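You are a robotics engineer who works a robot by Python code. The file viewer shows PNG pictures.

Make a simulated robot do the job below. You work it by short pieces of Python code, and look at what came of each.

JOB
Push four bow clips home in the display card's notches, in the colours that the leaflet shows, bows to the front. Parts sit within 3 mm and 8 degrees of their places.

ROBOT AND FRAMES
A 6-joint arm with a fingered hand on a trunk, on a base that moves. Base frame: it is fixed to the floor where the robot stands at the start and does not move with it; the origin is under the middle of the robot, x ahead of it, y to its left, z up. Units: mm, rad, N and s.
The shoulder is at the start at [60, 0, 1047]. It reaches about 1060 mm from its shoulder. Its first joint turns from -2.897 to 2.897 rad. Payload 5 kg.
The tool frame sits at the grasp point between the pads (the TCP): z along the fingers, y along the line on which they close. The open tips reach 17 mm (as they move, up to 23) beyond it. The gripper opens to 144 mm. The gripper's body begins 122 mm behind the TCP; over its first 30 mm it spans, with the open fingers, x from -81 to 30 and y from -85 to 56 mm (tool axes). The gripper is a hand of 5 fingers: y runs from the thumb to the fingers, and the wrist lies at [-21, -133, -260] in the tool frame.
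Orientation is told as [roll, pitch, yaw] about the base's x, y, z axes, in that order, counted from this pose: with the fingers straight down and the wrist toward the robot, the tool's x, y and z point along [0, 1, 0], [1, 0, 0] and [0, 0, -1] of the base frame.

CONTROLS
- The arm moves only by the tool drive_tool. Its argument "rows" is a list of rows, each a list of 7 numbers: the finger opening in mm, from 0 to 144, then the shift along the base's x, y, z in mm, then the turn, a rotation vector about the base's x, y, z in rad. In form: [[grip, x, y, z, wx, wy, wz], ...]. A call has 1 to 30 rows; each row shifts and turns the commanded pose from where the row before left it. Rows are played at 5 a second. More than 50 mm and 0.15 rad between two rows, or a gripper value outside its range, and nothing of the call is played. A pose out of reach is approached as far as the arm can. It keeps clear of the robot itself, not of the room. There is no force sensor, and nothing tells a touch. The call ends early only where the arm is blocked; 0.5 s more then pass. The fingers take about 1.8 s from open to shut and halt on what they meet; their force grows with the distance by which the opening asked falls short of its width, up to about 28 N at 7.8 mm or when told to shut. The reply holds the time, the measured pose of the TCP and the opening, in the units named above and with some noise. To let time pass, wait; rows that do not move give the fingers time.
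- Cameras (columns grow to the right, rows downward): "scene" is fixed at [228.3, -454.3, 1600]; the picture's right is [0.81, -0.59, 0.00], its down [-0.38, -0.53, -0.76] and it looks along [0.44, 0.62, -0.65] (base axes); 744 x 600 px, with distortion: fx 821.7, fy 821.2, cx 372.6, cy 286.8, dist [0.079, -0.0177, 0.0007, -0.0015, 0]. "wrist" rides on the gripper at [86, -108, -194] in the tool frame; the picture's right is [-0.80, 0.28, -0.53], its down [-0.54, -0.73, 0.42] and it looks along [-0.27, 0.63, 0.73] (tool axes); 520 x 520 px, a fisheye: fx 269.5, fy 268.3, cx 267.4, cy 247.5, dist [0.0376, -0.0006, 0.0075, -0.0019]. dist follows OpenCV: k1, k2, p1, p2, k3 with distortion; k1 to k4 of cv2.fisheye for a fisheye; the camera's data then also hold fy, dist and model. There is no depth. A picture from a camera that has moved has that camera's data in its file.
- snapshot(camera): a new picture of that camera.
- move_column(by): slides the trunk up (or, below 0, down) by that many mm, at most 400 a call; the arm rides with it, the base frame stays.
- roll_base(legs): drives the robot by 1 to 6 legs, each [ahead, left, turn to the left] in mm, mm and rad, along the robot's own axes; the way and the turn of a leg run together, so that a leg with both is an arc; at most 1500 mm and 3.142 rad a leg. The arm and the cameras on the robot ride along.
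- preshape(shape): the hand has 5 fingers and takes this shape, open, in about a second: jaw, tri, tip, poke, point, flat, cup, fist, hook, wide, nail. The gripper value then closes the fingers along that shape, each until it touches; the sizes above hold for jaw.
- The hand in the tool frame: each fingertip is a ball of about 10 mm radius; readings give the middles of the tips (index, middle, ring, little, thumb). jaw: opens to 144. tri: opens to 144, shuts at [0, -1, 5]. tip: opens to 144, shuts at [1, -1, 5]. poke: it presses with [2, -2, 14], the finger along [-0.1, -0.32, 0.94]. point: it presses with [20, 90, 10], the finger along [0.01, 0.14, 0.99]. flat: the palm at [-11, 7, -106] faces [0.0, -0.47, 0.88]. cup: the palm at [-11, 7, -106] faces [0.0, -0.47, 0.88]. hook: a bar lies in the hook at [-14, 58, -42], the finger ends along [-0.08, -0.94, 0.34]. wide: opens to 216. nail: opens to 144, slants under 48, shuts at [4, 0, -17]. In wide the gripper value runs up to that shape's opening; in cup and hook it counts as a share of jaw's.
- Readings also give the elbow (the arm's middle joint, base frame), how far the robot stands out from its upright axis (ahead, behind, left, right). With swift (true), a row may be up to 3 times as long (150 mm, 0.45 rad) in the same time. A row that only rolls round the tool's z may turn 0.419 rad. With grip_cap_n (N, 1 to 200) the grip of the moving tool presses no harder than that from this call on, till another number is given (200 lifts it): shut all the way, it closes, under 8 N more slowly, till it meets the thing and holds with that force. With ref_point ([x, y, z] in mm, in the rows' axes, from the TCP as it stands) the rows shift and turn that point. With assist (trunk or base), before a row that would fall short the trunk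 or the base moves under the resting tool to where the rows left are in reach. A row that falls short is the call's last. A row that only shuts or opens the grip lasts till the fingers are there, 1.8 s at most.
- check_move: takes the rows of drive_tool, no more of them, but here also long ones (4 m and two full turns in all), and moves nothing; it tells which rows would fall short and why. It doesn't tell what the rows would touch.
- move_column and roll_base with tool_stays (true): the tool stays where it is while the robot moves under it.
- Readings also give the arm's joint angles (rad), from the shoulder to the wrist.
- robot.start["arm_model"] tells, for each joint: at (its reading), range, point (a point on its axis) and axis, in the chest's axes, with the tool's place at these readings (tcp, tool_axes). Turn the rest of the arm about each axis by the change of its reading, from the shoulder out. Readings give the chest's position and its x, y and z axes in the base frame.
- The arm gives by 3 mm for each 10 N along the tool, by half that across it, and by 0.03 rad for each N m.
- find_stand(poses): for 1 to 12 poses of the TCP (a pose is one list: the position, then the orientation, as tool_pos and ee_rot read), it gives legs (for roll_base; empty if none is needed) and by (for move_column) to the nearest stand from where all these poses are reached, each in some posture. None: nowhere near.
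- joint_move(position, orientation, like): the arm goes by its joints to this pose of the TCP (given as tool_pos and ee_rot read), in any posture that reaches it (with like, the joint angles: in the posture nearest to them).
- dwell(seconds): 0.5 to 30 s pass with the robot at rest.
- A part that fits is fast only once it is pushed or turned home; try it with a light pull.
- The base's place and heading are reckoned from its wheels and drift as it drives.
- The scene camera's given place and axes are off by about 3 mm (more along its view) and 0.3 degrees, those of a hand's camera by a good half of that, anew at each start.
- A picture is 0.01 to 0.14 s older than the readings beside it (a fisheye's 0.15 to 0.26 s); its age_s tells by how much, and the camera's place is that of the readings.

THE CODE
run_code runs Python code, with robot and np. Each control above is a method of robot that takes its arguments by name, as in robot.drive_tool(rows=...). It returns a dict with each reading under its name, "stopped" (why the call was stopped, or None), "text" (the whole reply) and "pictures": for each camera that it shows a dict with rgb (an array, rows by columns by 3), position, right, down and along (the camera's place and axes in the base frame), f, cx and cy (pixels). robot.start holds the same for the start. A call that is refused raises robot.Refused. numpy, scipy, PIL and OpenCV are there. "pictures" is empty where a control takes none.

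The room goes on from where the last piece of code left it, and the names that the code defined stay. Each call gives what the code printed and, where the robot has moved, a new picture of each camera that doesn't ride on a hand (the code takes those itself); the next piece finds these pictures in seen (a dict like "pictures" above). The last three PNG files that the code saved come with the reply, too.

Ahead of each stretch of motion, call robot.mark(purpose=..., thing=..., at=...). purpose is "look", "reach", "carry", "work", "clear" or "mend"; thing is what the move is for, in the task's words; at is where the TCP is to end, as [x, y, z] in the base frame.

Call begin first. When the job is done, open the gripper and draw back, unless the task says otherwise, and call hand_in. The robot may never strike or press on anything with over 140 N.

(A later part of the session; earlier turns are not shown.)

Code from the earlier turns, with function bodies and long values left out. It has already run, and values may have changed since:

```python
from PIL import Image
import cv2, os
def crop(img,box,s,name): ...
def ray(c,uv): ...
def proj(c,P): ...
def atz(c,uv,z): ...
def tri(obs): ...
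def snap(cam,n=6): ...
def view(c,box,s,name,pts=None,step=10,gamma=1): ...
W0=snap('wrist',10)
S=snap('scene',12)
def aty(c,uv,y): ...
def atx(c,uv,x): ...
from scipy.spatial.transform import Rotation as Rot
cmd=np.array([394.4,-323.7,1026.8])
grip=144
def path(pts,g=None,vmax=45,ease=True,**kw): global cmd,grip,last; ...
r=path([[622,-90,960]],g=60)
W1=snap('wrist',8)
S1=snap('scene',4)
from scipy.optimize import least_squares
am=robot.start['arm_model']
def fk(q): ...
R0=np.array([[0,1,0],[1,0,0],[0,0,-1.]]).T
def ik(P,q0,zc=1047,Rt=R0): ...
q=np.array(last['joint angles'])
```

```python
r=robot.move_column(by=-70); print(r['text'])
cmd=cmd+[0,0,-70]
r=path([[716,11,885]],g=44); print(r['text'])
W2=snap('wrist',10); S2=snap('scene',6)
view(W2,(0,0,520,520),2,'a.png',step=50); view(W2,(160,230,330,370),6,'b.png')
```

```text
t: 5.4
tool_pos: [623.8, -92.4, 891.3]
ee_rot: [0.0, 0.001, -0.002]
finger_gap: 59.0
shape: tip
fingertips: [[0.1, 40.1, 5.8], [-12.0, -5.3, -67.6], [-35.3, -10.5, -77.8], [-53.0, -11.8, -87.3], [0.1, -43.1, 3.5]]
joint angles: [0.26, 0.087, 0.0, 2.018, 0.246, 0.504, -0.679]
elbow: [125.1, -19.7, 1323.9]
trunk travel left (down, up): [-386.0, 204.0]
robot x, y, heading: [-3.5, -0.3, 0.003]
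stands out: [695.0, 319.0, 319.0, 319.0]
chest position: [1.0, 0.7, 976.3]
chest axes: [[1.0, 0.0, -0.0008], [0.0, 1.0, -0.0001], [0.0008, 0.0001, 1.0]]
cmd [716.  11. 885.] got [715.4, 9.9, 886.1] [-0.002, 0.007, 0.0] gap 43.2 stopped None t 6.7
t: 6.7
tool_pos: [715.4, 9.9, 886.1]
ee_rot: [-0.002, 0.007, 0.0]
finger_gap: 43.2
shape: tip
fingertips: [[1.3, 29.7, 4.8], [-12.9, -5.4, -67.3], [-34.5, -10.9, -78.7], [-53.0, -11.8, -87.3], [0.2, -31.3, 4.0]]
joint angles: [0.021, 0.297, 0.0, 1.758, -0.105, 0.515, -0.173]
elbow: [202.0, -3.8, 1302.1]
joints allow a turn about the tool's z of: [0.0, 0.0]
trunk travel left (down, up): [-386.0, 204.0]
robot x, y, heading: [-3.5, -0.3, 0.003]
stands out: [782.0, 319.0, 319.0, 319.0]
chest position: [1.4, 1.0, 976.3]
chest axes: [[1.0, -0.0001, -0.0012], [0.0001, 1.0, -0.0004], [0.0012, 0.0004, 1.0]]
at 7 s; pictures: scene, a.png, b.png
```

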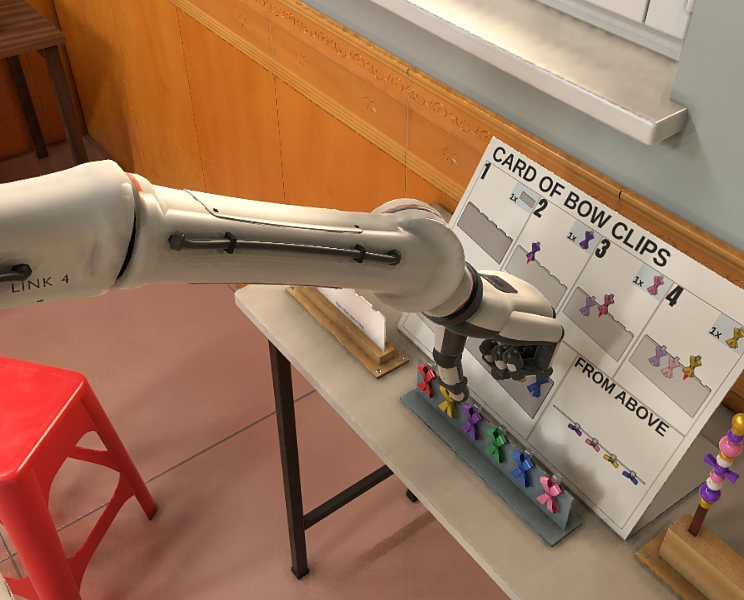

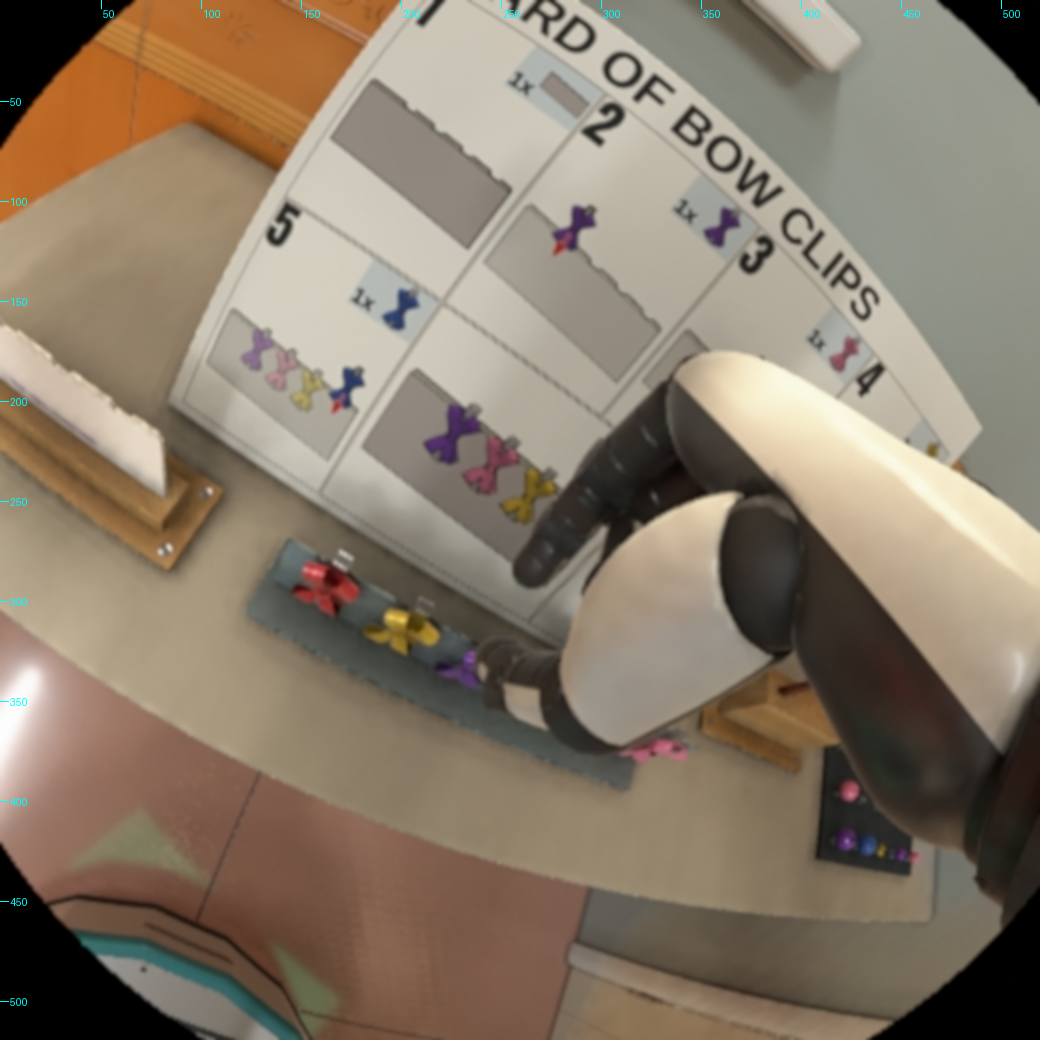

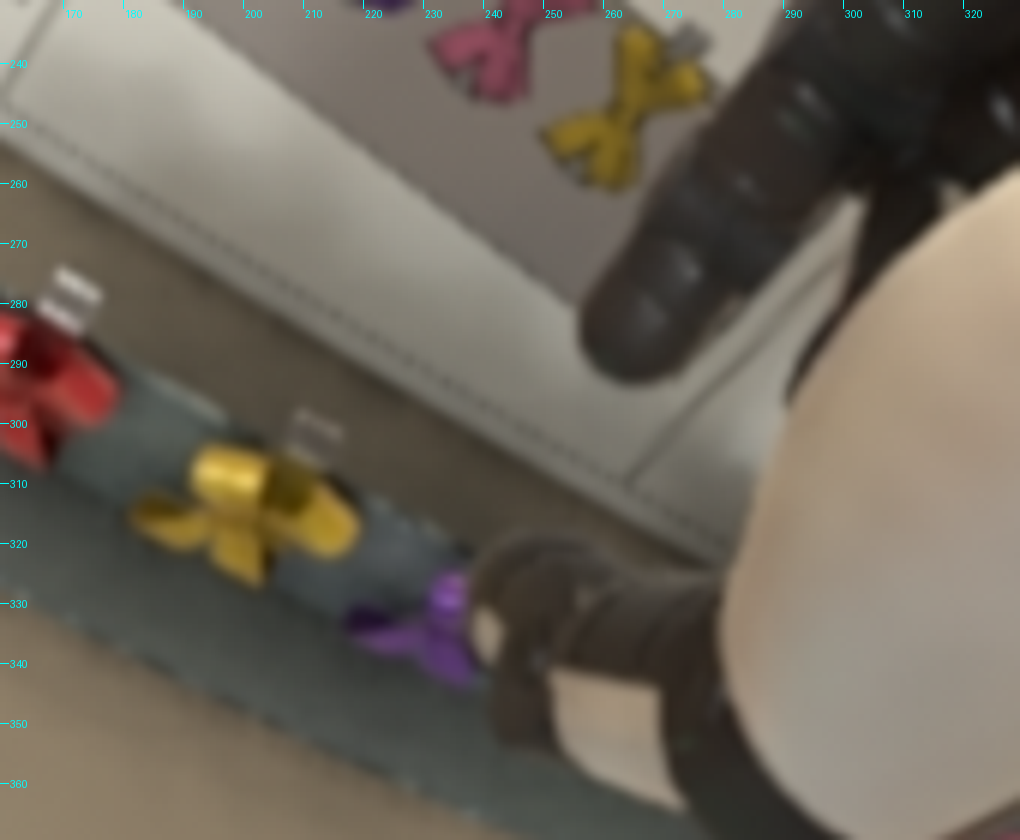

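```python
O=np.array([768.,237,770]); eu=np.array([3.6,-428.6,0]);eu/=np.linalg.norm(eu); ev=np.array([160,1.3,265.]);ev-=eu*(ev@eu);ev/=np.linalg.norm(ev)
def rect(c,O,eu,ev,ur,vr,res=1.0):
    us=np.arange(ur[0],ur[1],res);vs=np.arange(vr[1],vr[0],-res)
    U,V=np.meshgrid(us,vs);P=O+U[...,None]*eu+V[...,None]*ev
    uv=proj(c,P.reshape(-1,3)).reshape(*U.shape,2).astype(np.float32)
    return cv2.remap(c['rgb'],uv[...,0],uv[...,1],cv2.INTER_CUBIC),uv
Rs=[rect(c,O,eu,ev,(-20,450),(-20,330),1.0) for c in (S,W0,W1,W2)]
Image.fromarray(np.vstack([np.hstack([Rs[0][0],Rs[1][0]]),np.hstack([Rs[2][0],Rs[3][0]])])).save('a.png')
view(W2,(0,150,120,295),7,'b.png'); view(W2,(115,255,245,350),8,'c.png')
```

```text
at 7 s; pictures: a.png, b.png, c.png
```

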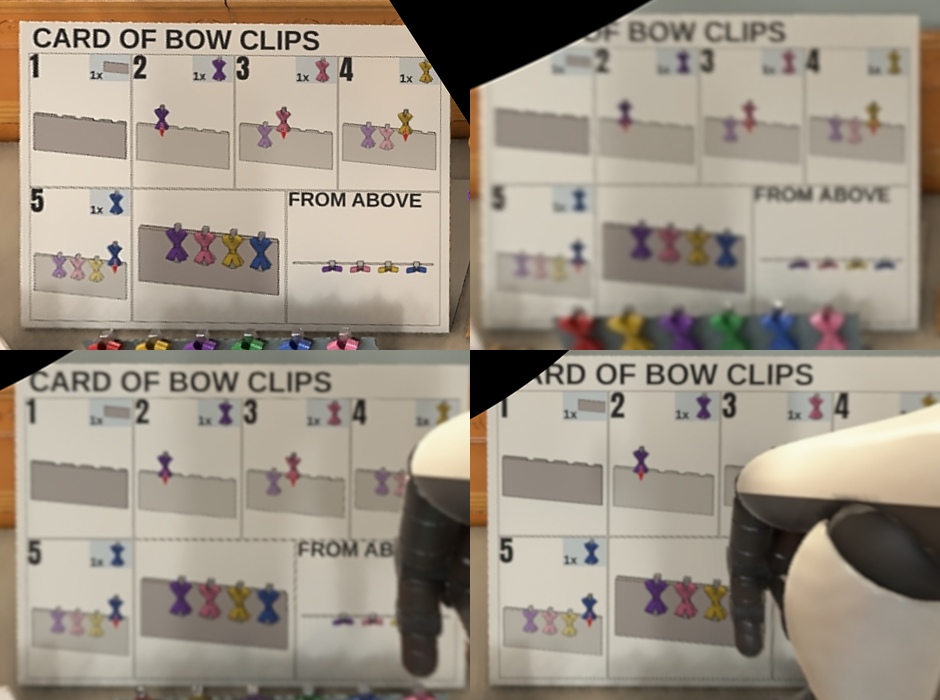

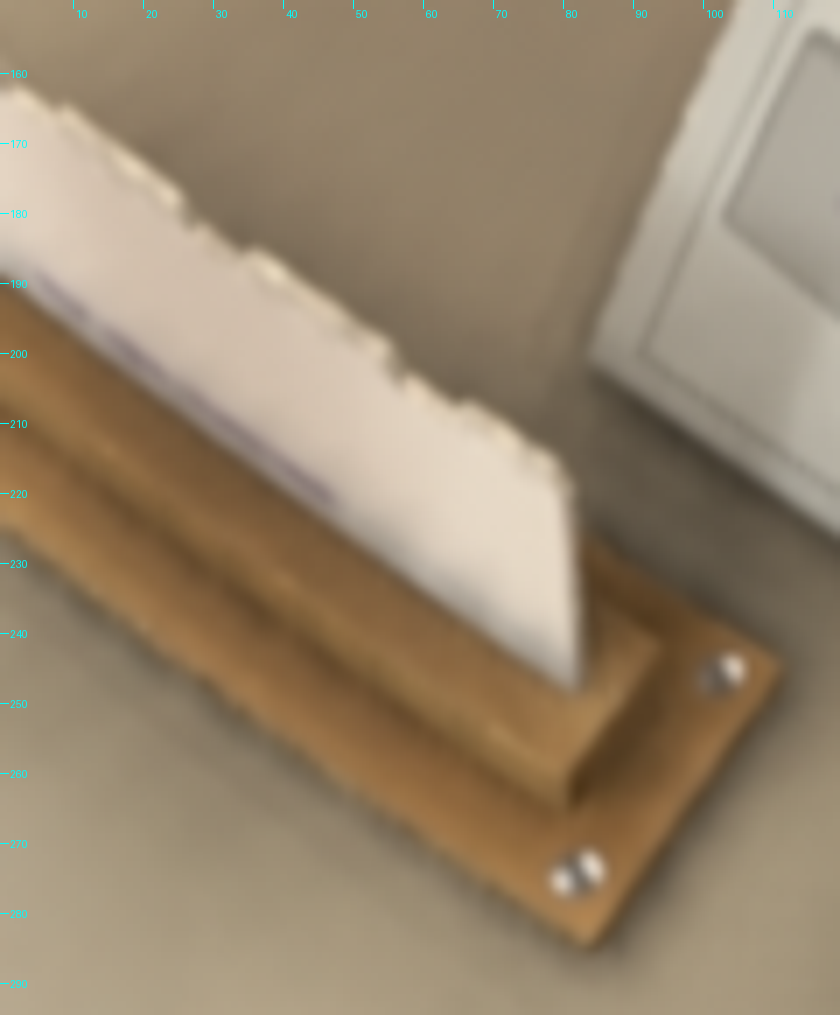

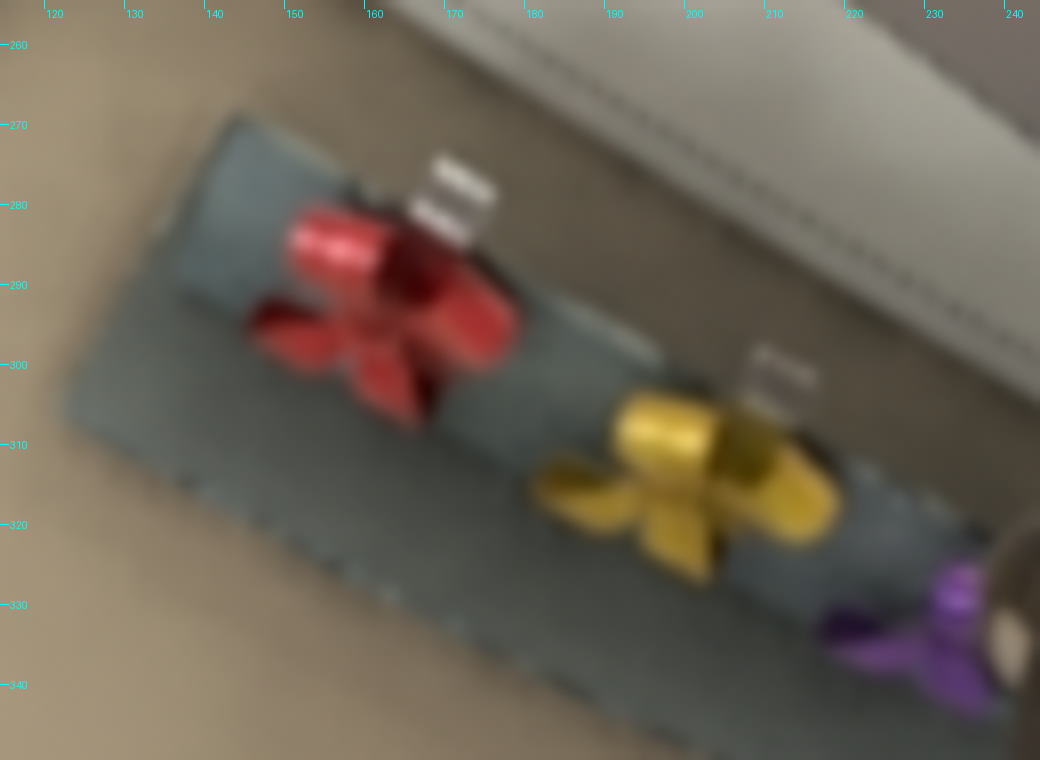

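```python
def gray(im,s=0):
    g=cv2.cvtColor(im,cv2.COLOR_RGB2GRAY).astype(np.float32)
    if s: g=cv2.GaussianBlur(g,(0,0),s)
    return g-cv2.GaussianBlur(g,(0,0),7)
def match(ref,img,x,y,h=14,sr=18):
    T=ref[y-h:y+h+1,x-h:x+h+1]
    x0=max(0,x-h-sr);y0=max(0,y-h-sr)
    I=img[y0:y+h+sr+1,x0:x+h+sr+1]
    m=cv2.matchTemplate(I,T,cv2.TM_CCOEFF_NORMED);_,mx,_,(i,j)=cv2.minMaxLoc(m)
    if i in(0,m.shape[1]-1) or j in (0,m.shape[0]-1): return None
    dx=.5*(m[j,i-1]-m[j,i+1])/(m[j,i-1]-2*m[j,i]+m[j,i+1]);dy=.5*(m[j-1,i]-m[j+1,i])/(m[j-1,i]-2*m[j,i]+m[j+1,i])
    return x0+i+dx+h,y0+j+dy+h,mx
feats=[(50,38),(85,38),(120,39),(160,39),(200,40),(240,40),(275,41),(305,41),(36,68),(100,74),(140,69),(218,70),(243,70),(320,71),(346,71),(405,76),(162,120),(283,122),(264,135),(405,123),(375,137),(37,200),(115,203),(115,255),(60,266),(96,269),(177,243),(205,246),(233,249),(261,252),(300,200),(335,200),(370,200),(408,201),(332,267),(360,267),(388,267),(417,268),(36,148),(125,157),(140,280),(277,293),(141,228),(36,117)]
ref=gray(Rs[0][0],1.3)
def samp(uv,x,y): return np.array([cv2.getRectSubPix(np.ascontiguousarray(uv[...,k]),(1,1),(float(x),float(y)))[0,0] for k in (0,1)],float)
cams={'S':S,'W0':W0,'W1':W1,'W2':W2}
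obs={}
for n,(x,y) in enumerate(feats): obs['L%d'%n]={'S':(samp(Rs[0][1],x,y),.3)}
def addleaf(name,c,thr=.85):
    im,uv=rect(c,O,eu,ev,(-20,450),(-20,330),1.0);g=gray(im);k=0
    for n,(x,y) in enumerate(feats):
        m=match(ref,g,x,y)
        if m and m[2]>thr:
            q=samp(uv,m[0],m[1])
            if 12<q[0]<508 and 12<q[1]<508: obs['L%d'%n][name]=(q,.35);k+=1
    print(name,k)
for nm in ('W0','W1','W2'): addleaf(nm,cams[nm])
def add(pn,sig=.6,**kw):
    for k,v in kw.items(): obs.setdefault(pn,{})[k]=(np.array(v,float),sig)
add('screwF',.4,S=(378,370.7),W1=(69.8,206.2),W2=(82,274.3))
add('screwB',.4,S=(401,357.8),W1=(87,189),W2=(102.6,245.6))
add('cardBR',S=(383.7,349.8),W0=(72.5,92),W1=(71.3,187),W2=(81.5,248.3))
add('railFL',.8,S=(399.9,398.1),W0=(84.5,116.3),W1=(96.3,229),W2=(122.3,305.5))
add('railFR',.8,S=(551.5,545.5),W0=(179,177.3),W1=(247.8,319.3))
def adj(c,x,wrist):
    c=dict(c);A=np.array([c['right'],c['down'],c['along']]).T
    U,_,Vt=np.linalg.svd(A);A=U@Vt
    c['position']=np.array(c['position'])+A@x[:3];A=A@Rot.from_rotvec(x[3:6]).as_matrix()
    c['right'],c['down'],c['along']=A.T;return c
def BA(pv=(.4,.0012),verbose=True):
    global XS,XW,XV,PT,C
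    pn=[k for k in obs if len(obs[k])>=2];wn=[k for k in cams if k!='S']
    P0=np.array([tri([(cams[c],o[0]) for c,o in obs[k].items()])[0] for k in pn])
    idx={c:[i for i,k in enumerate(pn) if c in obs[k]] for c in cams}
    UV={c:np.array([obs[pn[i]][c][0] for i in idx[c]]) for c in cams};SG={c:np.array([obs[pn[i]][c][1] for i in idx[c]]) for c in cams}
    sc=np.array([1,1,1,1e-3,1e-3,1e-3])
    def un(x):
        xs=x[:6]*sc;xw=x[6:12]*sc;xv=x[12:12+6*len(wn)].reshape(-1,6)*sc;P=x[12+6*len(wn):].reshape(-1,3)
        C={'S':adj(S,xs,0)}
        for i,k in enumerate(wn): C[k]=adj(cams[k],xw+xv[i],1)
        return xs,xw,xv,P,C
    def f(x):
        xs,xw,xv,P,C=un(x)
        r=[xs/[2.5,2.5,4,.004,.004,.004],xw/[1.3,1.3,2,.0025,.0025,.0025],(xv/([pv[0]]*3+[pv[1]]*3)).ravel()]
        for c in cams:
            if idx[c]:
                e=((proj(C[c],P[idx[c]])-UV[c])/SG[c][:,None]).ravel()
                r.append(np.sign(e)*np.sqrt(2*(np.sqrt(1+e**2)-1)))
        return np.concatenate(r)
    s=least_squares(f,np.r_[np.zeros(12+6*len(wn)),P0.ravel()],method='lm')
    XS,XW,XV,P,C=un(s.x);PT=dict(zip(pn,P))
    if verbose:
        print('S',XS.round(4),'\nW',XW.round(4),'\n',XV.round(4))
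        for c in cams:
            if idx[c]: print(c,len(idx[c]),np.sqrt(np.mean((proj(C[c],P[idx[c]])-UV[c])**2)).round(2))
        for k in pn:
            if k[0]!='L': print(k,PT[k].round(1))
BA()
```

```text
W0 36
W1 39
W2 21
S [-3.3170e+00  1.5616e+00  1.0739e+00  1.9000e-03 -3.0000e-03 -5.2000e-03] 
W [ 7.189e-01 -5.692e-01  8.932e-01  3.000e-04 -1.200e-03  3.000e-03] 
 [[ 2.014e-01  1.417e-01 -1.129e-01 -2.000e-04  2.000e-04  5.000e-04]
 [-2.120e-01 -9.114e-01  1.495e-01  2.400e-03 -5.000e-04  3.000e-04]
 [ 7.860e-02  7.158e-01 -9.000e-04 -2.100e-03 -0.000e+00 -1.000e-04]]
S 48 0.13
W0 39 0.82
W1 44 1.07
W2 25 0.55
screwF [681.3 170.8 789.8]
screwB [721.5 171.6 790.2]
cardBR [698.6 182.7 809.4]
railFL [677.7 116.5 786.7]
railFR [ 684.7 -151.4  785.6]
at 7 s; pictures: none, as the robot has not moved
```

```python
def resid():
    for k in PT:
        print(k,PT[k].round(1),{c:(proj(C[c],PT[k])-o[0]).round(1).tolist() for c,o in obs[k].items()})
resid()
r=robot.snapshot(camera='wrist');print(r['text']);print({k:v for k,v in r['pictures']['wrist'].items() if k!='rgb'});print({k:v for k,v in W2.items() if k!='rgb'})
```

```text
L1 [ 894.7  160.9 1037. ] {'S': [-0.0, -0.1], 'W1': [0.0, 0.1]}
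L2 [ 895.   127.2 1036. ] {'S': [-0.0, -0.2], 'W1': [-0.1, 0.1], 'W2': [0.1, 0.1]}
L3 [ 894.7   87.6 1036.5] {'S': [0.0, -0.0], 'W1': [-0.0, 0.0], 'W2': [0.0, -0.0]}
L4 [ 894.8   48.8 1035.6] {'S': [0.0, -0.0], 'W0': [0.0, -0.1], 'W1': [-0.0, 0.1]}
L5 [ 895.3   10.  1035.8] {'S': [-0.0, -0.2], 'W0': [0.0, -0.1], 'W1': [-0.1, 0.1], 'W2': [-0.0, 0.2]}
L6 [ 894.8  -24.3 1035.1] {'S': [0.0, 0.1], 'W0': [0.1, -0.0], 'W1': [-0.0, -0.1]}
L7 [ 895.   -53.5 1035.4] {'S': [-0.0, -0.0], 'W0': [0.2, -0.0], 'W1': [-0.1, 0.0]}
L8 [ 880.1  209.4 1011. ] {'S': [-0.1, -0.1], 'W1': [0.1, 0.1]}
L9 [ 878.1  147.2 1006. ] {'S': [-0.0, -0.1], 'W1': [-0.0, 0.1], 'W2': [0.0, 0.1]}
L10 [ 880.5  107.7 1010.6] {'S': [-0.0, -0.0], 'W1': [0.1, 0.1], 'W2': [-0.0, -0.0]}
L11 [ 880.5   31.4 1010.2] {'S': [0.0, 0.1], 'W0': [0.0, -0.0], 'W1': [-0.0, 0.0], 'W2': [0.0, -0.1]}
L12 [ 880.6    7.  1010.4] {'S': [-0.0, 0.1], 'W0': [0.1, -0.0], 'W1': [-0.0, -0.0], 'W2': [0.0, -0.0]}
L13 [ 880.8  -68.  1009.9] {'S': [-0.0, 0.1], 'W0': [0.1, 0.0], 'W1': [-0.0, -0.1]}
L14 [ 881.   -93.3 1010. ] {'S': [-0.0, 0.1], 'W0': [0.1, -0.0], 'W1': [-0.0, -0.1]}
L15 [ 878.9 -150.7 1006.1] {'S': [-0.0, 0.1], 'W0': [0.1, 0.0], 'W1': [0.0, -0.2]}
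L16 [856.   86.5 967.4] {'S': [-0.0, 0.0], 'W0': [-0.0, -0.0], 'W1': [0.1, 0.0], 'W2': [-0.0, -0.0]}
L17 [855.8 -31.8 966.4] {'S': [-0.0, 0.1], 'W0': [0.1, -0.0], 'W1': [-0.0, -0.1]}
L18 [848.9 -13.5 955.8] {'S': [-0.0, 0.0], 'W0': [0.1, -0.1], 'W1': [-0.1, -0.0]}
L19 [ 857.  -150.3  965.7] {'S': [-0.0, -0.0], 'W0': [0.0, 0.0]}
L20 [ 849.5 -121.3  954.1] {'S': [0.0, -0.0], 'W0': [0.0, -0.0], 'W1': [-0.0, 0.1]}
L21 [815.9 209.4 898.7] {'S': [-0.0, 0.1], 'W0': [-0.0, -0.0], 'W1': [0.1, 0.0], 'W2': [-0.0, -0.1]}
L22 [815.1 133.  896.5] {'S': [-0.0, 0.1], 'W0': [-0.1, 0.0], 'W1': [0.0, -0.0], 'W2': [0.0, -0.1]}
L23 [789.6 133.3 852.2] {'S': [-0.0, 0.1], 'W0': [-0.0, -0.0], 'W1': [0.1, -0.1], 'W2': [-0.0, -0.0]}
L24 [783.7 187.1 842.8] {'S': [0.1, 0.0], 'W0': [-0.0, -0.1], 'W1': [0.1, -0.1], 'W2': [-0.2, 0.1]}
L25 [782.4 151.6 840.7] {'S': [0.1, -0.0], 'W0': [0.1, -0.1], 'W1': [0.1, -0.1], 'W2': [-0.2, 0.1]}
L26 [796.2  72.6 862.6] {'S': [-0.0, 0.1], 'W0': [0.0, -0.0], 'W1': [-0.0, -0.0], 'W2': [0.0, -0.0]}
L27 [795.   45.1 860.4] {'S': [0.0, 0.0], 'W0': [0.1, -0.1], 'W1': [0.1, -0.1], 'W2': [-0.1, 0.1]}
L28 [816.   35.5 830. ] {'S': [0.4, -0.2], 'W0': [-3.4, 2.6], 'W1': [-9.0, -4.1], 'W2': [0.2, 3.9]}
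L29 [792.3  -9.8 855.8] {'S': [-0.0, 0.1], 'W0': [0.1, -0.0], 'W1': [0.0, -0.1]}
L30 [817.9 -48.2 900.5] {'S': [-0.0, 0.0], 'W0': [0.0, 0.0], 'W1': [0.0, -0.0]}
L31 [818.2 -82.3 900.6] {'S': [-0.1, 0.1], 'W0': [0.1, 0.0], 'W1': [0.0, -0.1]}
L32 [ 819.1 -116.2  900.2] {'S': [0.0, 0.0], 'W0': [-0.0, -0.0]}
L33 [ 818.8 -153.3  899.8] {'S': [-0.0, -0.0], 'W0': [0.0, 0.1]}
L34 [785.5 -79.2 843.6] {'S': [-0.1, 0.0], 'W0': [0.1, 0.1], 'W1': [0.0, -0.1]}
L35 [ 786.  -106.5  843.5] {'S': [-0.0, 0.0], 'W0': [-0.0, 0.1], 'W1': [0.1, -0.1]}
L36 [ 812.4 -119.   809.7] {'S': [0.2, -0.7], 'W0': [-5.4, 2.0], 'W1': [0.0, 1.7]}
L37 [ 786.3 -162.1  842.7] {'S': [-0.0, -0.0], 'W0': [0.0, 0.0]}
L38 [841.7 210.4 942.7] {'S': [0.0, -0.1], 'W0': [-0.3, -0.0], 'W1': [0.0, 0.1], 'W2': [0.1, -0.0]}
L39 [837.4 122.7 935.9] {'S': [-0.0, 0.1], 'W0': [-0.0, 0.0], 'W1': [0.0, 0.0], 'W2': [0.0, -0.2]}
L40 [778.1 109.3 830.6] {'S': [0.1, -0.0], 'W0': [-0.2, 0.1], 'W1': [-0.0, -0.1], 'W2': [0.0, 0.1]}
L41 [772.  -25.7 821.4] {'S': [-0.1, 0.1], 'W0': [0.1, -0.1], 'W1': [0.0, -0.1]}
L42 [803.7 108.1 874.9] {'S': [0.1, 0.0], 'W0': [-0.1, -0.1], 'W1': [-0.0, -0.1], 'W2': [-0.0, 0.0]}
L43 [856.5 209.9 969.4] {'S': [-0.1, -0.1], 'W1': [0.0, 0.1], 'W2': [0.0, 0.1]}
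screwF [681.3 170.8 789.8] {'S': [-0.0, -0.0], 'W1': [0.1, 0.0], 'W2': [-0.0, -0.0]}
screwB [721.5 171.6 790.2] {'S': [0.4, 0.0], 'W1': [-0.3, -0.1], 'W2': [-0.0, 0.1]}
cardBR [698.6 182.7 809.4] {'S': [-0.4, 0.3], 'W0': [-0.0, -0.0], 'W1': [0.0, -0.3], 'W2': [0.2, -0.0]}
railFL [677.7 116.5 786.7] {'S': [0.1, 0.0], 'W0': [0.2, 0.1], 'W1': [-0.2, -0.2], 'W2': [-0.0, 0.1]}
railFR [ 684.7 -151.4  785.6] {'S': [-0.4, 0.2], 'W0': [0.6, -0.1], 'W1': [0.1, -0.4]}
taken
{'position': array([ 607.5,   97.6, 1081.1]), 'right': array([ 0.2869, -0.7954,  0.534 ]), 'down': array([-0.7286, -0.5431, -0.4173]), 'along': array([ 0.622 , -0.2692, -0.7353]), 'f': 269.5, 'cx': 267.4, 'cy': 247.5, 'fy': 268.3, 'dist': array([ 0.0376, -0.0006,  0.0075, -0.0019]), 'model': 'fisheye', 'age_s': 0.229}
{'position': array([ 607.5,   97.6, 1081.1]), 'right': array([ 0.2869, -0.7954,  0.534 ]), 'down': array([-0.7286, -0.5431, -0.4173]), 'along': array([ 0.622 , -0.2692, -0.7353]), 'f': 269.5, 'cx': 267.4, 'cy': 247.5, 'fy': 268.3, 'dist': array([ 0.0376, -0.0006,  0.0075, -0.0019]), 'model': 'fisheye', 'age_s': 0.229}
at 7 s; pictures: none, as the robot has not moved
```

```python
del obs['L28'],obs['L36']
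feats_ok=[n for n in range(len(feats)) if n not in (28,36)]
BA(pv=(.5,.002))
def T(**kw):
    P,e=tri([(C[k],np.array(v,float)) for k,v in kw.items()]);return P.round(1),[x.tolist() for x in e]
view(S,(405,350,485,430),12,'a.png')
print('red head',T(S=(431.5,364),W1=(127,199.5),W2=(171,279.5)))
print('yel head',T(S=(453.5,384.8),W1=(154.5,215.5),W2=(211.5,302.5)))
print('pur head',T(S=(477,405),W1=(181,233.3)))
print('rail TL',T(S=(419,358.5),W1=(111.5,194),W2=(144.5,268.5)))
print('rail TR',T(S=(572.3,497),W1=(272.5,293.5),W0=(193,150.5)))
print('red knot',T(S=(426,380.5),W1=(121,214),W2=(161,295.5)))
print('yel knot',T(S=(448,401),W1=(147,230),W2=(199,316)))
print('pur knot',T(S=(470.3,422),W1=(174,247),W2=(233,334.5)))
print('cardTR',T(S=(384.5,317.5),W0=(75,69),W1=(70.5,157),W2=(80.5,217)))
print('cardTL',T(S=(305.3,246.5),W0=(24.5,40.5)))
```

```text
S [-3.3662e+00  6.0950e-01  1.1040e+00  6.0000e-04 -3.1000e-03 -4.3000e-03] 
W [ 7.1810e-01 -3.4200e-01  1.1426e+00 -1.0000e-04 -1.2000e-03  2.1000e-03] 
 [[ 2.210e-01  1.416e-01 -1.234e-01  2.000e-04  3.000e-04  9.000e-04]
 [-2.075e-01 -8.010e-01  2.759e-01  2.700e-03 -7.000e-04  5.000e-04]
 [ 9.270e-02  6.089e-01 -8.110e-02 -2.900e-03 -4.000e-04 -1.000e-04]]
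S 46 0.09
W0 37 0.1
W1 42 0.09
W2 24 0.08
screwF [680.8 170.5 789.7]
screwB [721.  171.3 790. ]
cardBR [698.2 182.4 809.2]
railFL [677.3 116.2 786.5]
railFR [ 684.3 -151.6  785.4]
red head (array([702.7,  87.7, 859.2]), [[-0.0, 0.0], [-0.1, 0.0], [0.1, -0.1]])
yel head (array([704.4,  45.8, 858.7]), [[0.6, -0.8], [-0.7, 1.1], [0.3, -0.4]])
pur head (array([705.6,   4.6, 858.6]), [[0.3, -0.3], [-0.2, 0.3]])
rail TL (array([703.2, 112.8, 847.7]), [[-0.0, 0.0], [-0.3, 0.1], [0.5, -0.2]])
rail TR (array([ 707.8, -147.2,  850.3]), [[0.0, 0.3], [-0.3, 0.2], [0.2, -0.3]])
red knot (array([694.2,  87.3, 834.7]), [[-0.5, 0.1], [0.2, 0.2], [0.3, -0.5]])
yel knot (array([696.3,  45.8, 833.5]), [[-0.3, -0.1], [0.0, 0.5], [0.3, -0.6]])
pur knot (array([697.4,   4.5, 832.3]), [[0.1, 0.4], [-1.3, 0.0], [1.6, -0.5]])
cardTR (array([699.2, 182.3, 870.1]), [[-0.0, -0.7], [0.0, 0.1], [0.5, 0.6], [-0.7, -0.0]])
cardTL (array([694.2, 368.3, 871. ]), [[0.3, 0.1], [-0.2, -0.0]])
at 7 s; pictures: a.png
```

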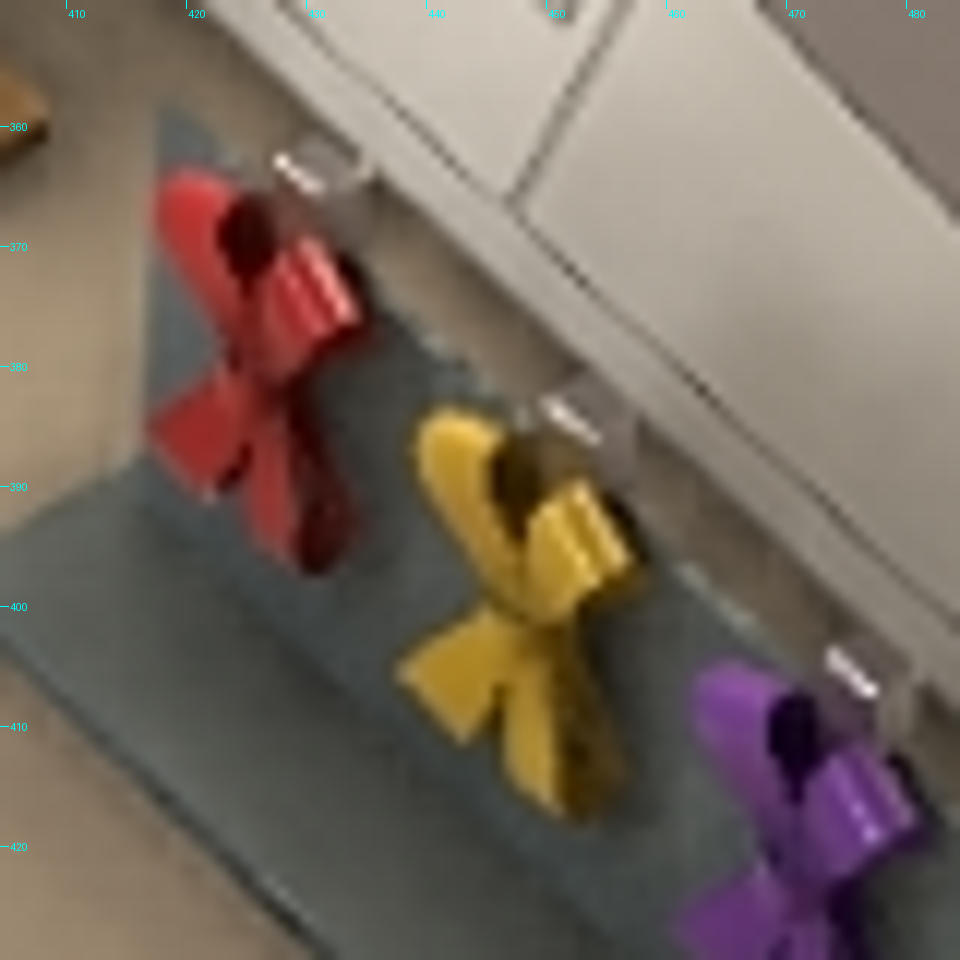

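```python
LP=np.array([PT[k] for k in PT if k[0]=='L']);cen=LP.mean(0);nrm=np.linalg.svd(LP-cen)[2][2];print(nrm,np.abs((LP-cen)@nrm).max())
eu2=np.cross(nrm,[0,0,1]);eu2/=np.linalg.norm(eu2);eu2*=-np.sign(eu2[1]);ev2=np.cross(nrm,eu2);ev2*=np.sign(ev2[2]);O2=PT['L40']
a=rect(C['S'],O2,eu2,ev2,(-10,150),(-20,70),.16)[0]; b=rect(C['S'],O2,eu2,ev2,(140,300),(-5,35),.16)[0]
Image.fromarray(np.vstack([a,b])).save('a.png')
# rail plane
ey=np.array([0.023,-1,0]);ey/=np.linalg.norm(ey);ez=np.array([0,0,1.])
out=[rect(C[k],np.array([697.,115,0]),ey,ez,(0,180),(800,870),.18)[0] for k in ('S','W1','W2')]
Image.fromarray(np.vstack(out)).save('b.png')
ex=np.array([1,0.023,0]);ex/=np.linalg.norm(ex)
out=[rect(C[k],np.array([703.,115,859]),ey,ex,(0,180),(-30,20),.18)[0] for k in ('S','W1','W2')]
Image.fromarray(np.vstack(out)).save('c.png')
print('red L loop',T(S=(420.5,365),W1=(117,204),W2=(157,284.5)))
print('yel L loop',T(S=(442.5,385),W1=(143.5,221),W2=(197.5,308.5)))
```

```text
[ 0.86726767  0.0037293  -0.49782817] 0.7617451830443823
red L loop (array([692.1,  95.6, 856. ]), [[0.3, 0.6], [-0.1, -1.1], [-0.2, 1.0]])
yel L loop (array([693.1,  54.1, 855.7]), [[-0.1, 0.6], [-0.2, -0.8], [0.3, 0.4]])
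at 7 s; pictures: a.png, b.png, c.png
```

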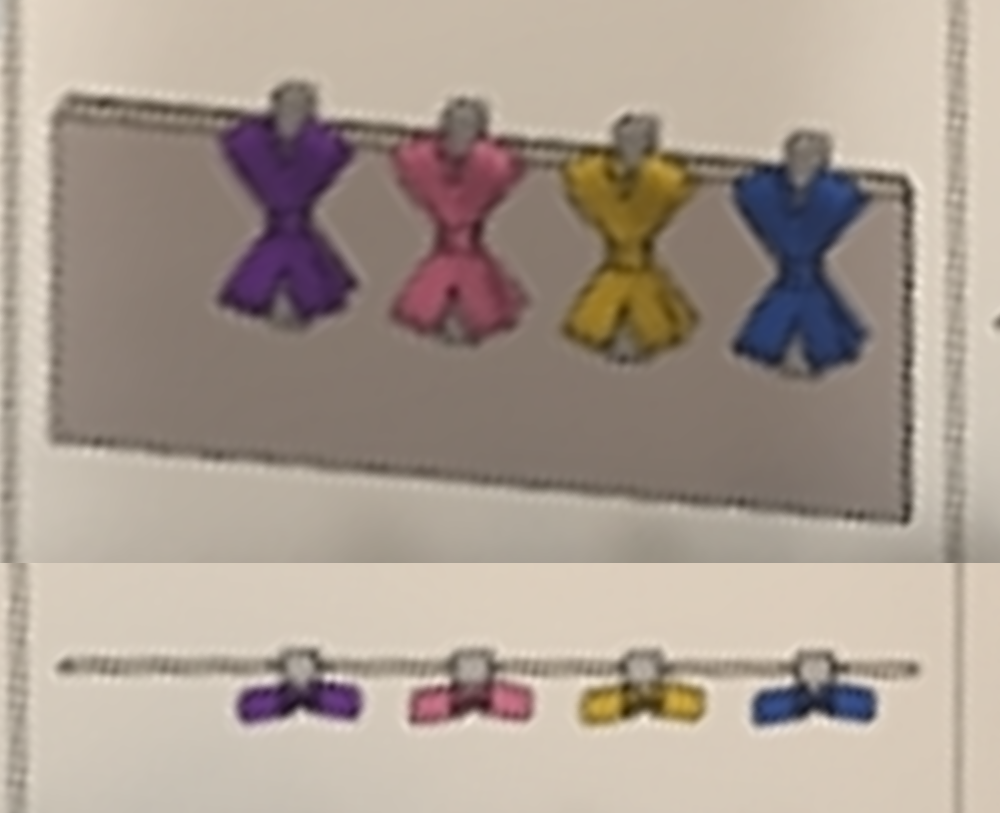

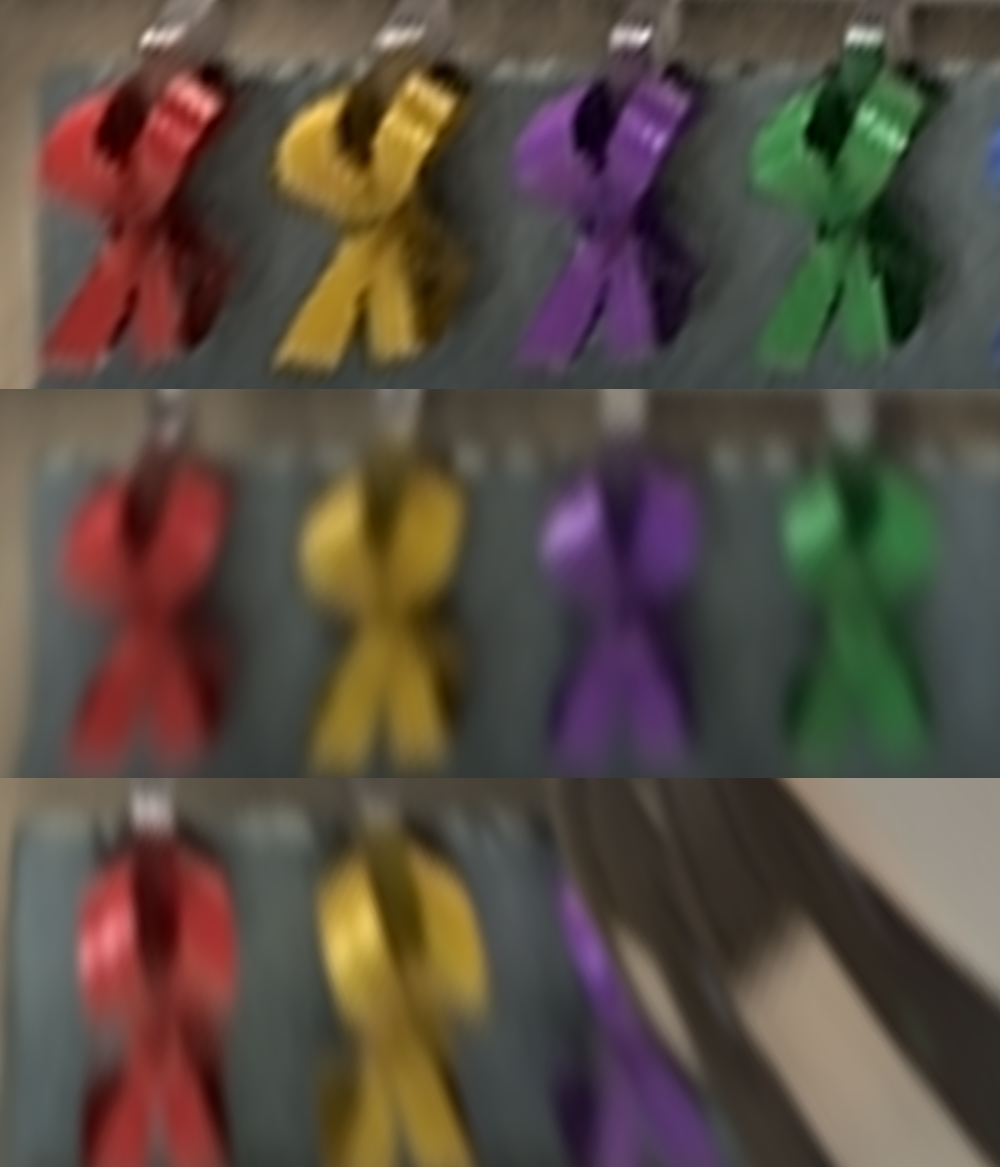

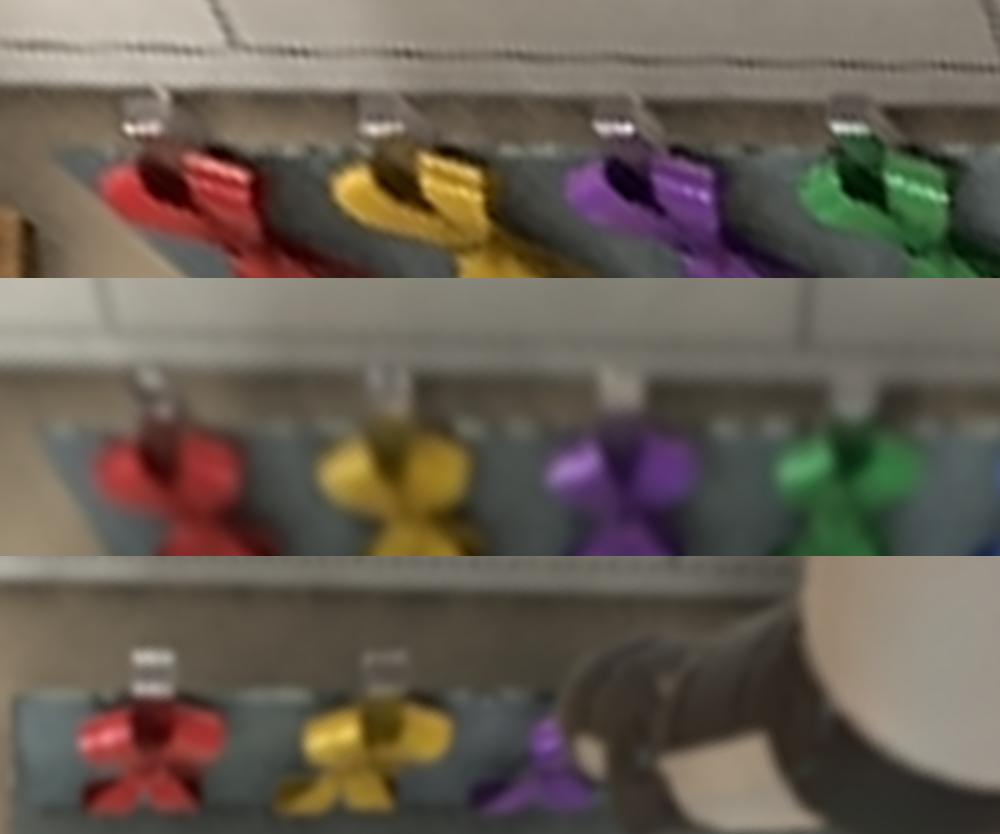

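```python
def toolR(r): return Rot.from_euler('xyz',r['ee_rot']).as_matrix()@R0
def tips(r): return np.array(r['tool_pos'])+np.array(r['fingertips'])@toolR(r).T
def ball(c,P,rad=10,n=24):
    d=P-c['position'];d/=np.linalg.norm(d);a=np.cross(d,[0,0,1]);a/=np.linalg.norm(a);b=np.cross(d,a)
    t=np.linspace(0,2*np.pi,n,endpoint=False)[:,None]
    return proj(c,P+rad*(np.cos(t)*a+np.sin(t)*b))
r2=last;tp=tips(r2);print(tp)
view(C['W2'],(220,250,310,360),10,'a.png',pts=np.vstack([ball(C['W2'],tp[0]),ball(C['W2'],tp[4])]),gamma=.6)
cs=adj(S2,XS,0)
view(cs,(420,320,540,440),8,'b.png',pts=np.vstack([ball(cs,tp[0]),ball(cs,tp[4])]),gamma=.7)
print(np.array([C['W2'][k] for k in ('position','right','down','along')]))
```

```text
[[745.06565449  11.19039741 881.08962896]
 [710.47140811  -2.86537429 953.4618156 ]
 [705.05164444 -24.4425311  964.9432121 ]
 [704.21212488 -42.92529412 973.58628322]
 [684.07276433  10.09199961 882.31880422]]
[[ 6.08198411e+02  9.65244240e+01  1.08064106e+03]
 [ 2.86441810e-01 -7.96869458e-01  5.31930594e-01]
 [-7.31043220e-01 -5.40647270e-01 -4.16264747e-01]
 [ 6.19295487e-01 -2.69628627e-01 -7.37409997e-01]]
at 7 s; pictures: a.png, b.png
```

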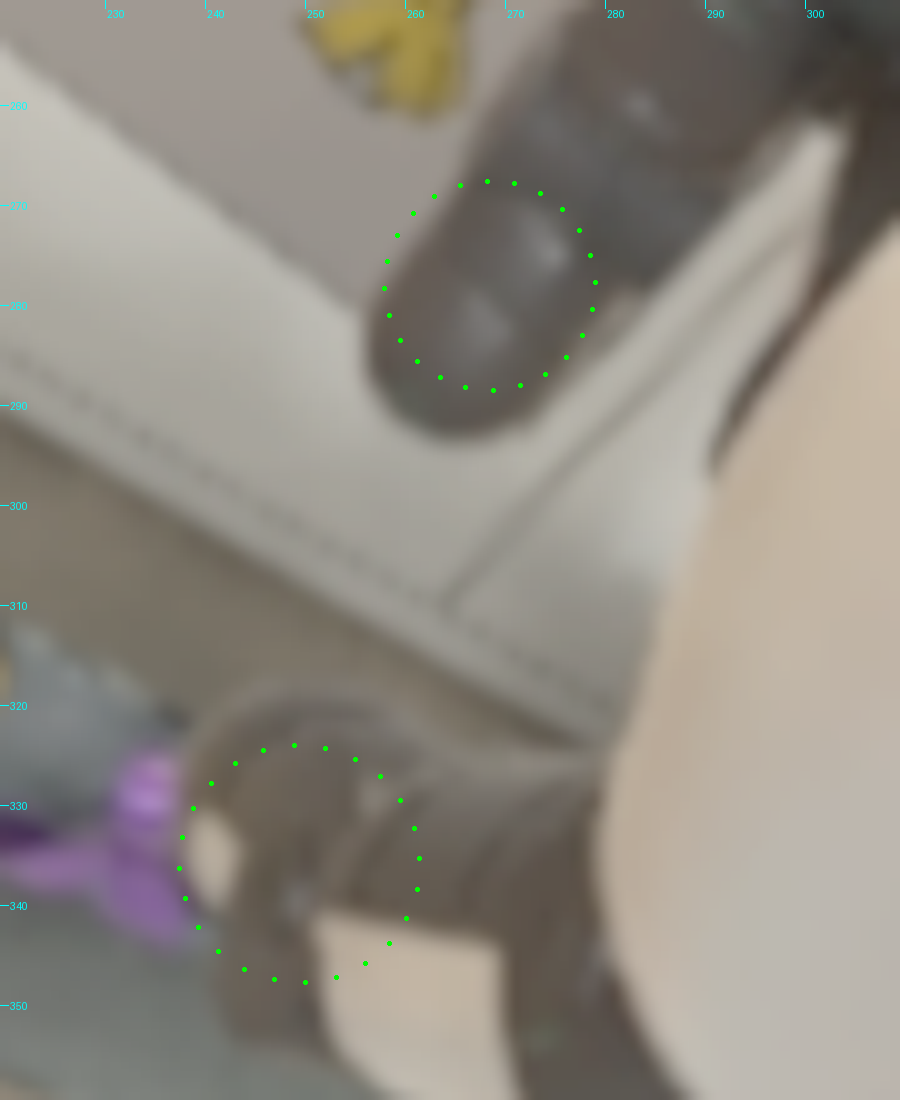

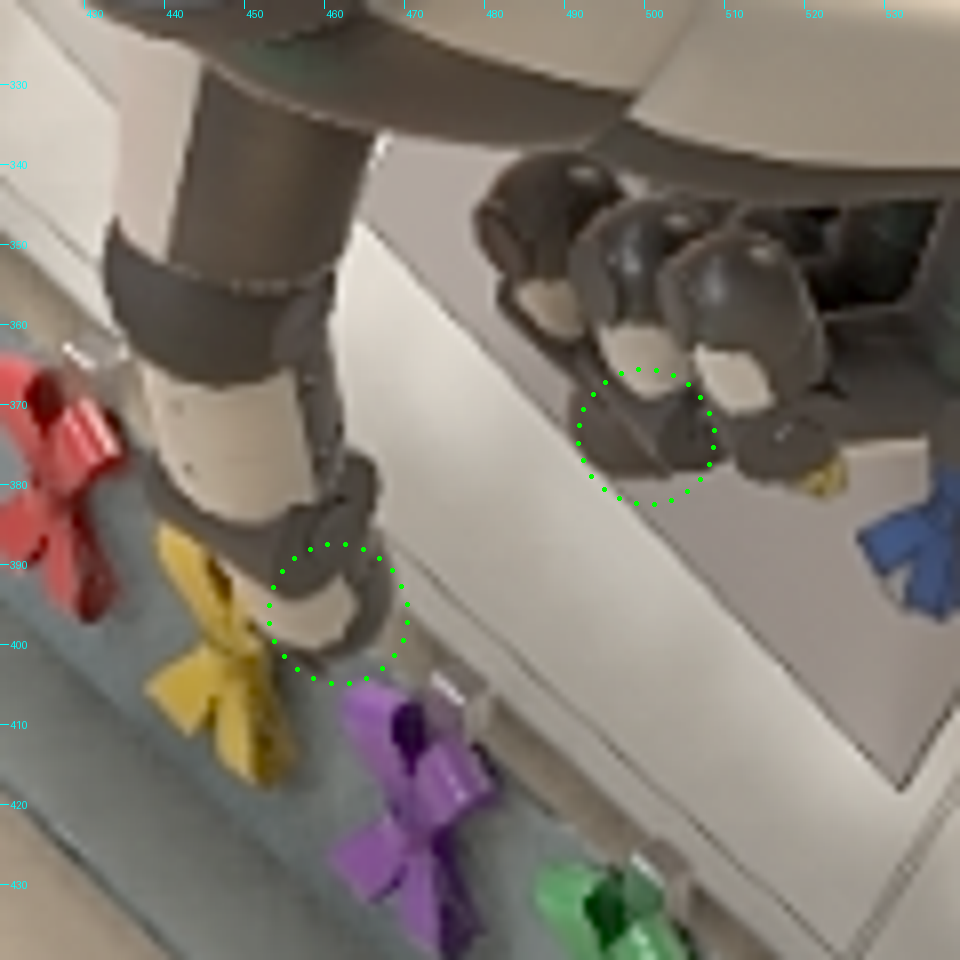

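```python
r1=dict(tool_pos=[622.5,-91.0,960.0],ee_rot=[0,.001,-.002],fingertips=[[0.1,40.1,5.8],[-12.0,-5.3,-67.6],[-35.3,-10.5,-77.8],[-53.0,-11.8,-87.3],[0.1,-43.1,3.5]])
tp1=tips(r1);cs1=adj(S1,XS,0)
view(cs1,(415,375,555,480),7,'a.png',pts=np.vstack([ball(cs1,t) for t in tp1]),gamma=.7)
view(C['W1'],(215,240,310,390),7,'b.png',pts=np.vstack([ball(C['W1'],tp1[0]),ball(C['W1'],tp1[4])]),gamma=.6)
view(cs,(465,325,535,395),14,'c.png',pts=np.vstack([ball(cs,t) for t in tp[:4]]),gamma=.55)
print(tri([(cs,np.array([498,372.])),(C['W2'],np.array([265.5,284.3]))]))
```

```text
(array([738.9764779 ,  12.32423669, 884.24280698]), [array([-1.9,  1.9]), array([ 2. , -2.8])])
at 7 s; pictures: a.png, b.png, c.png
```

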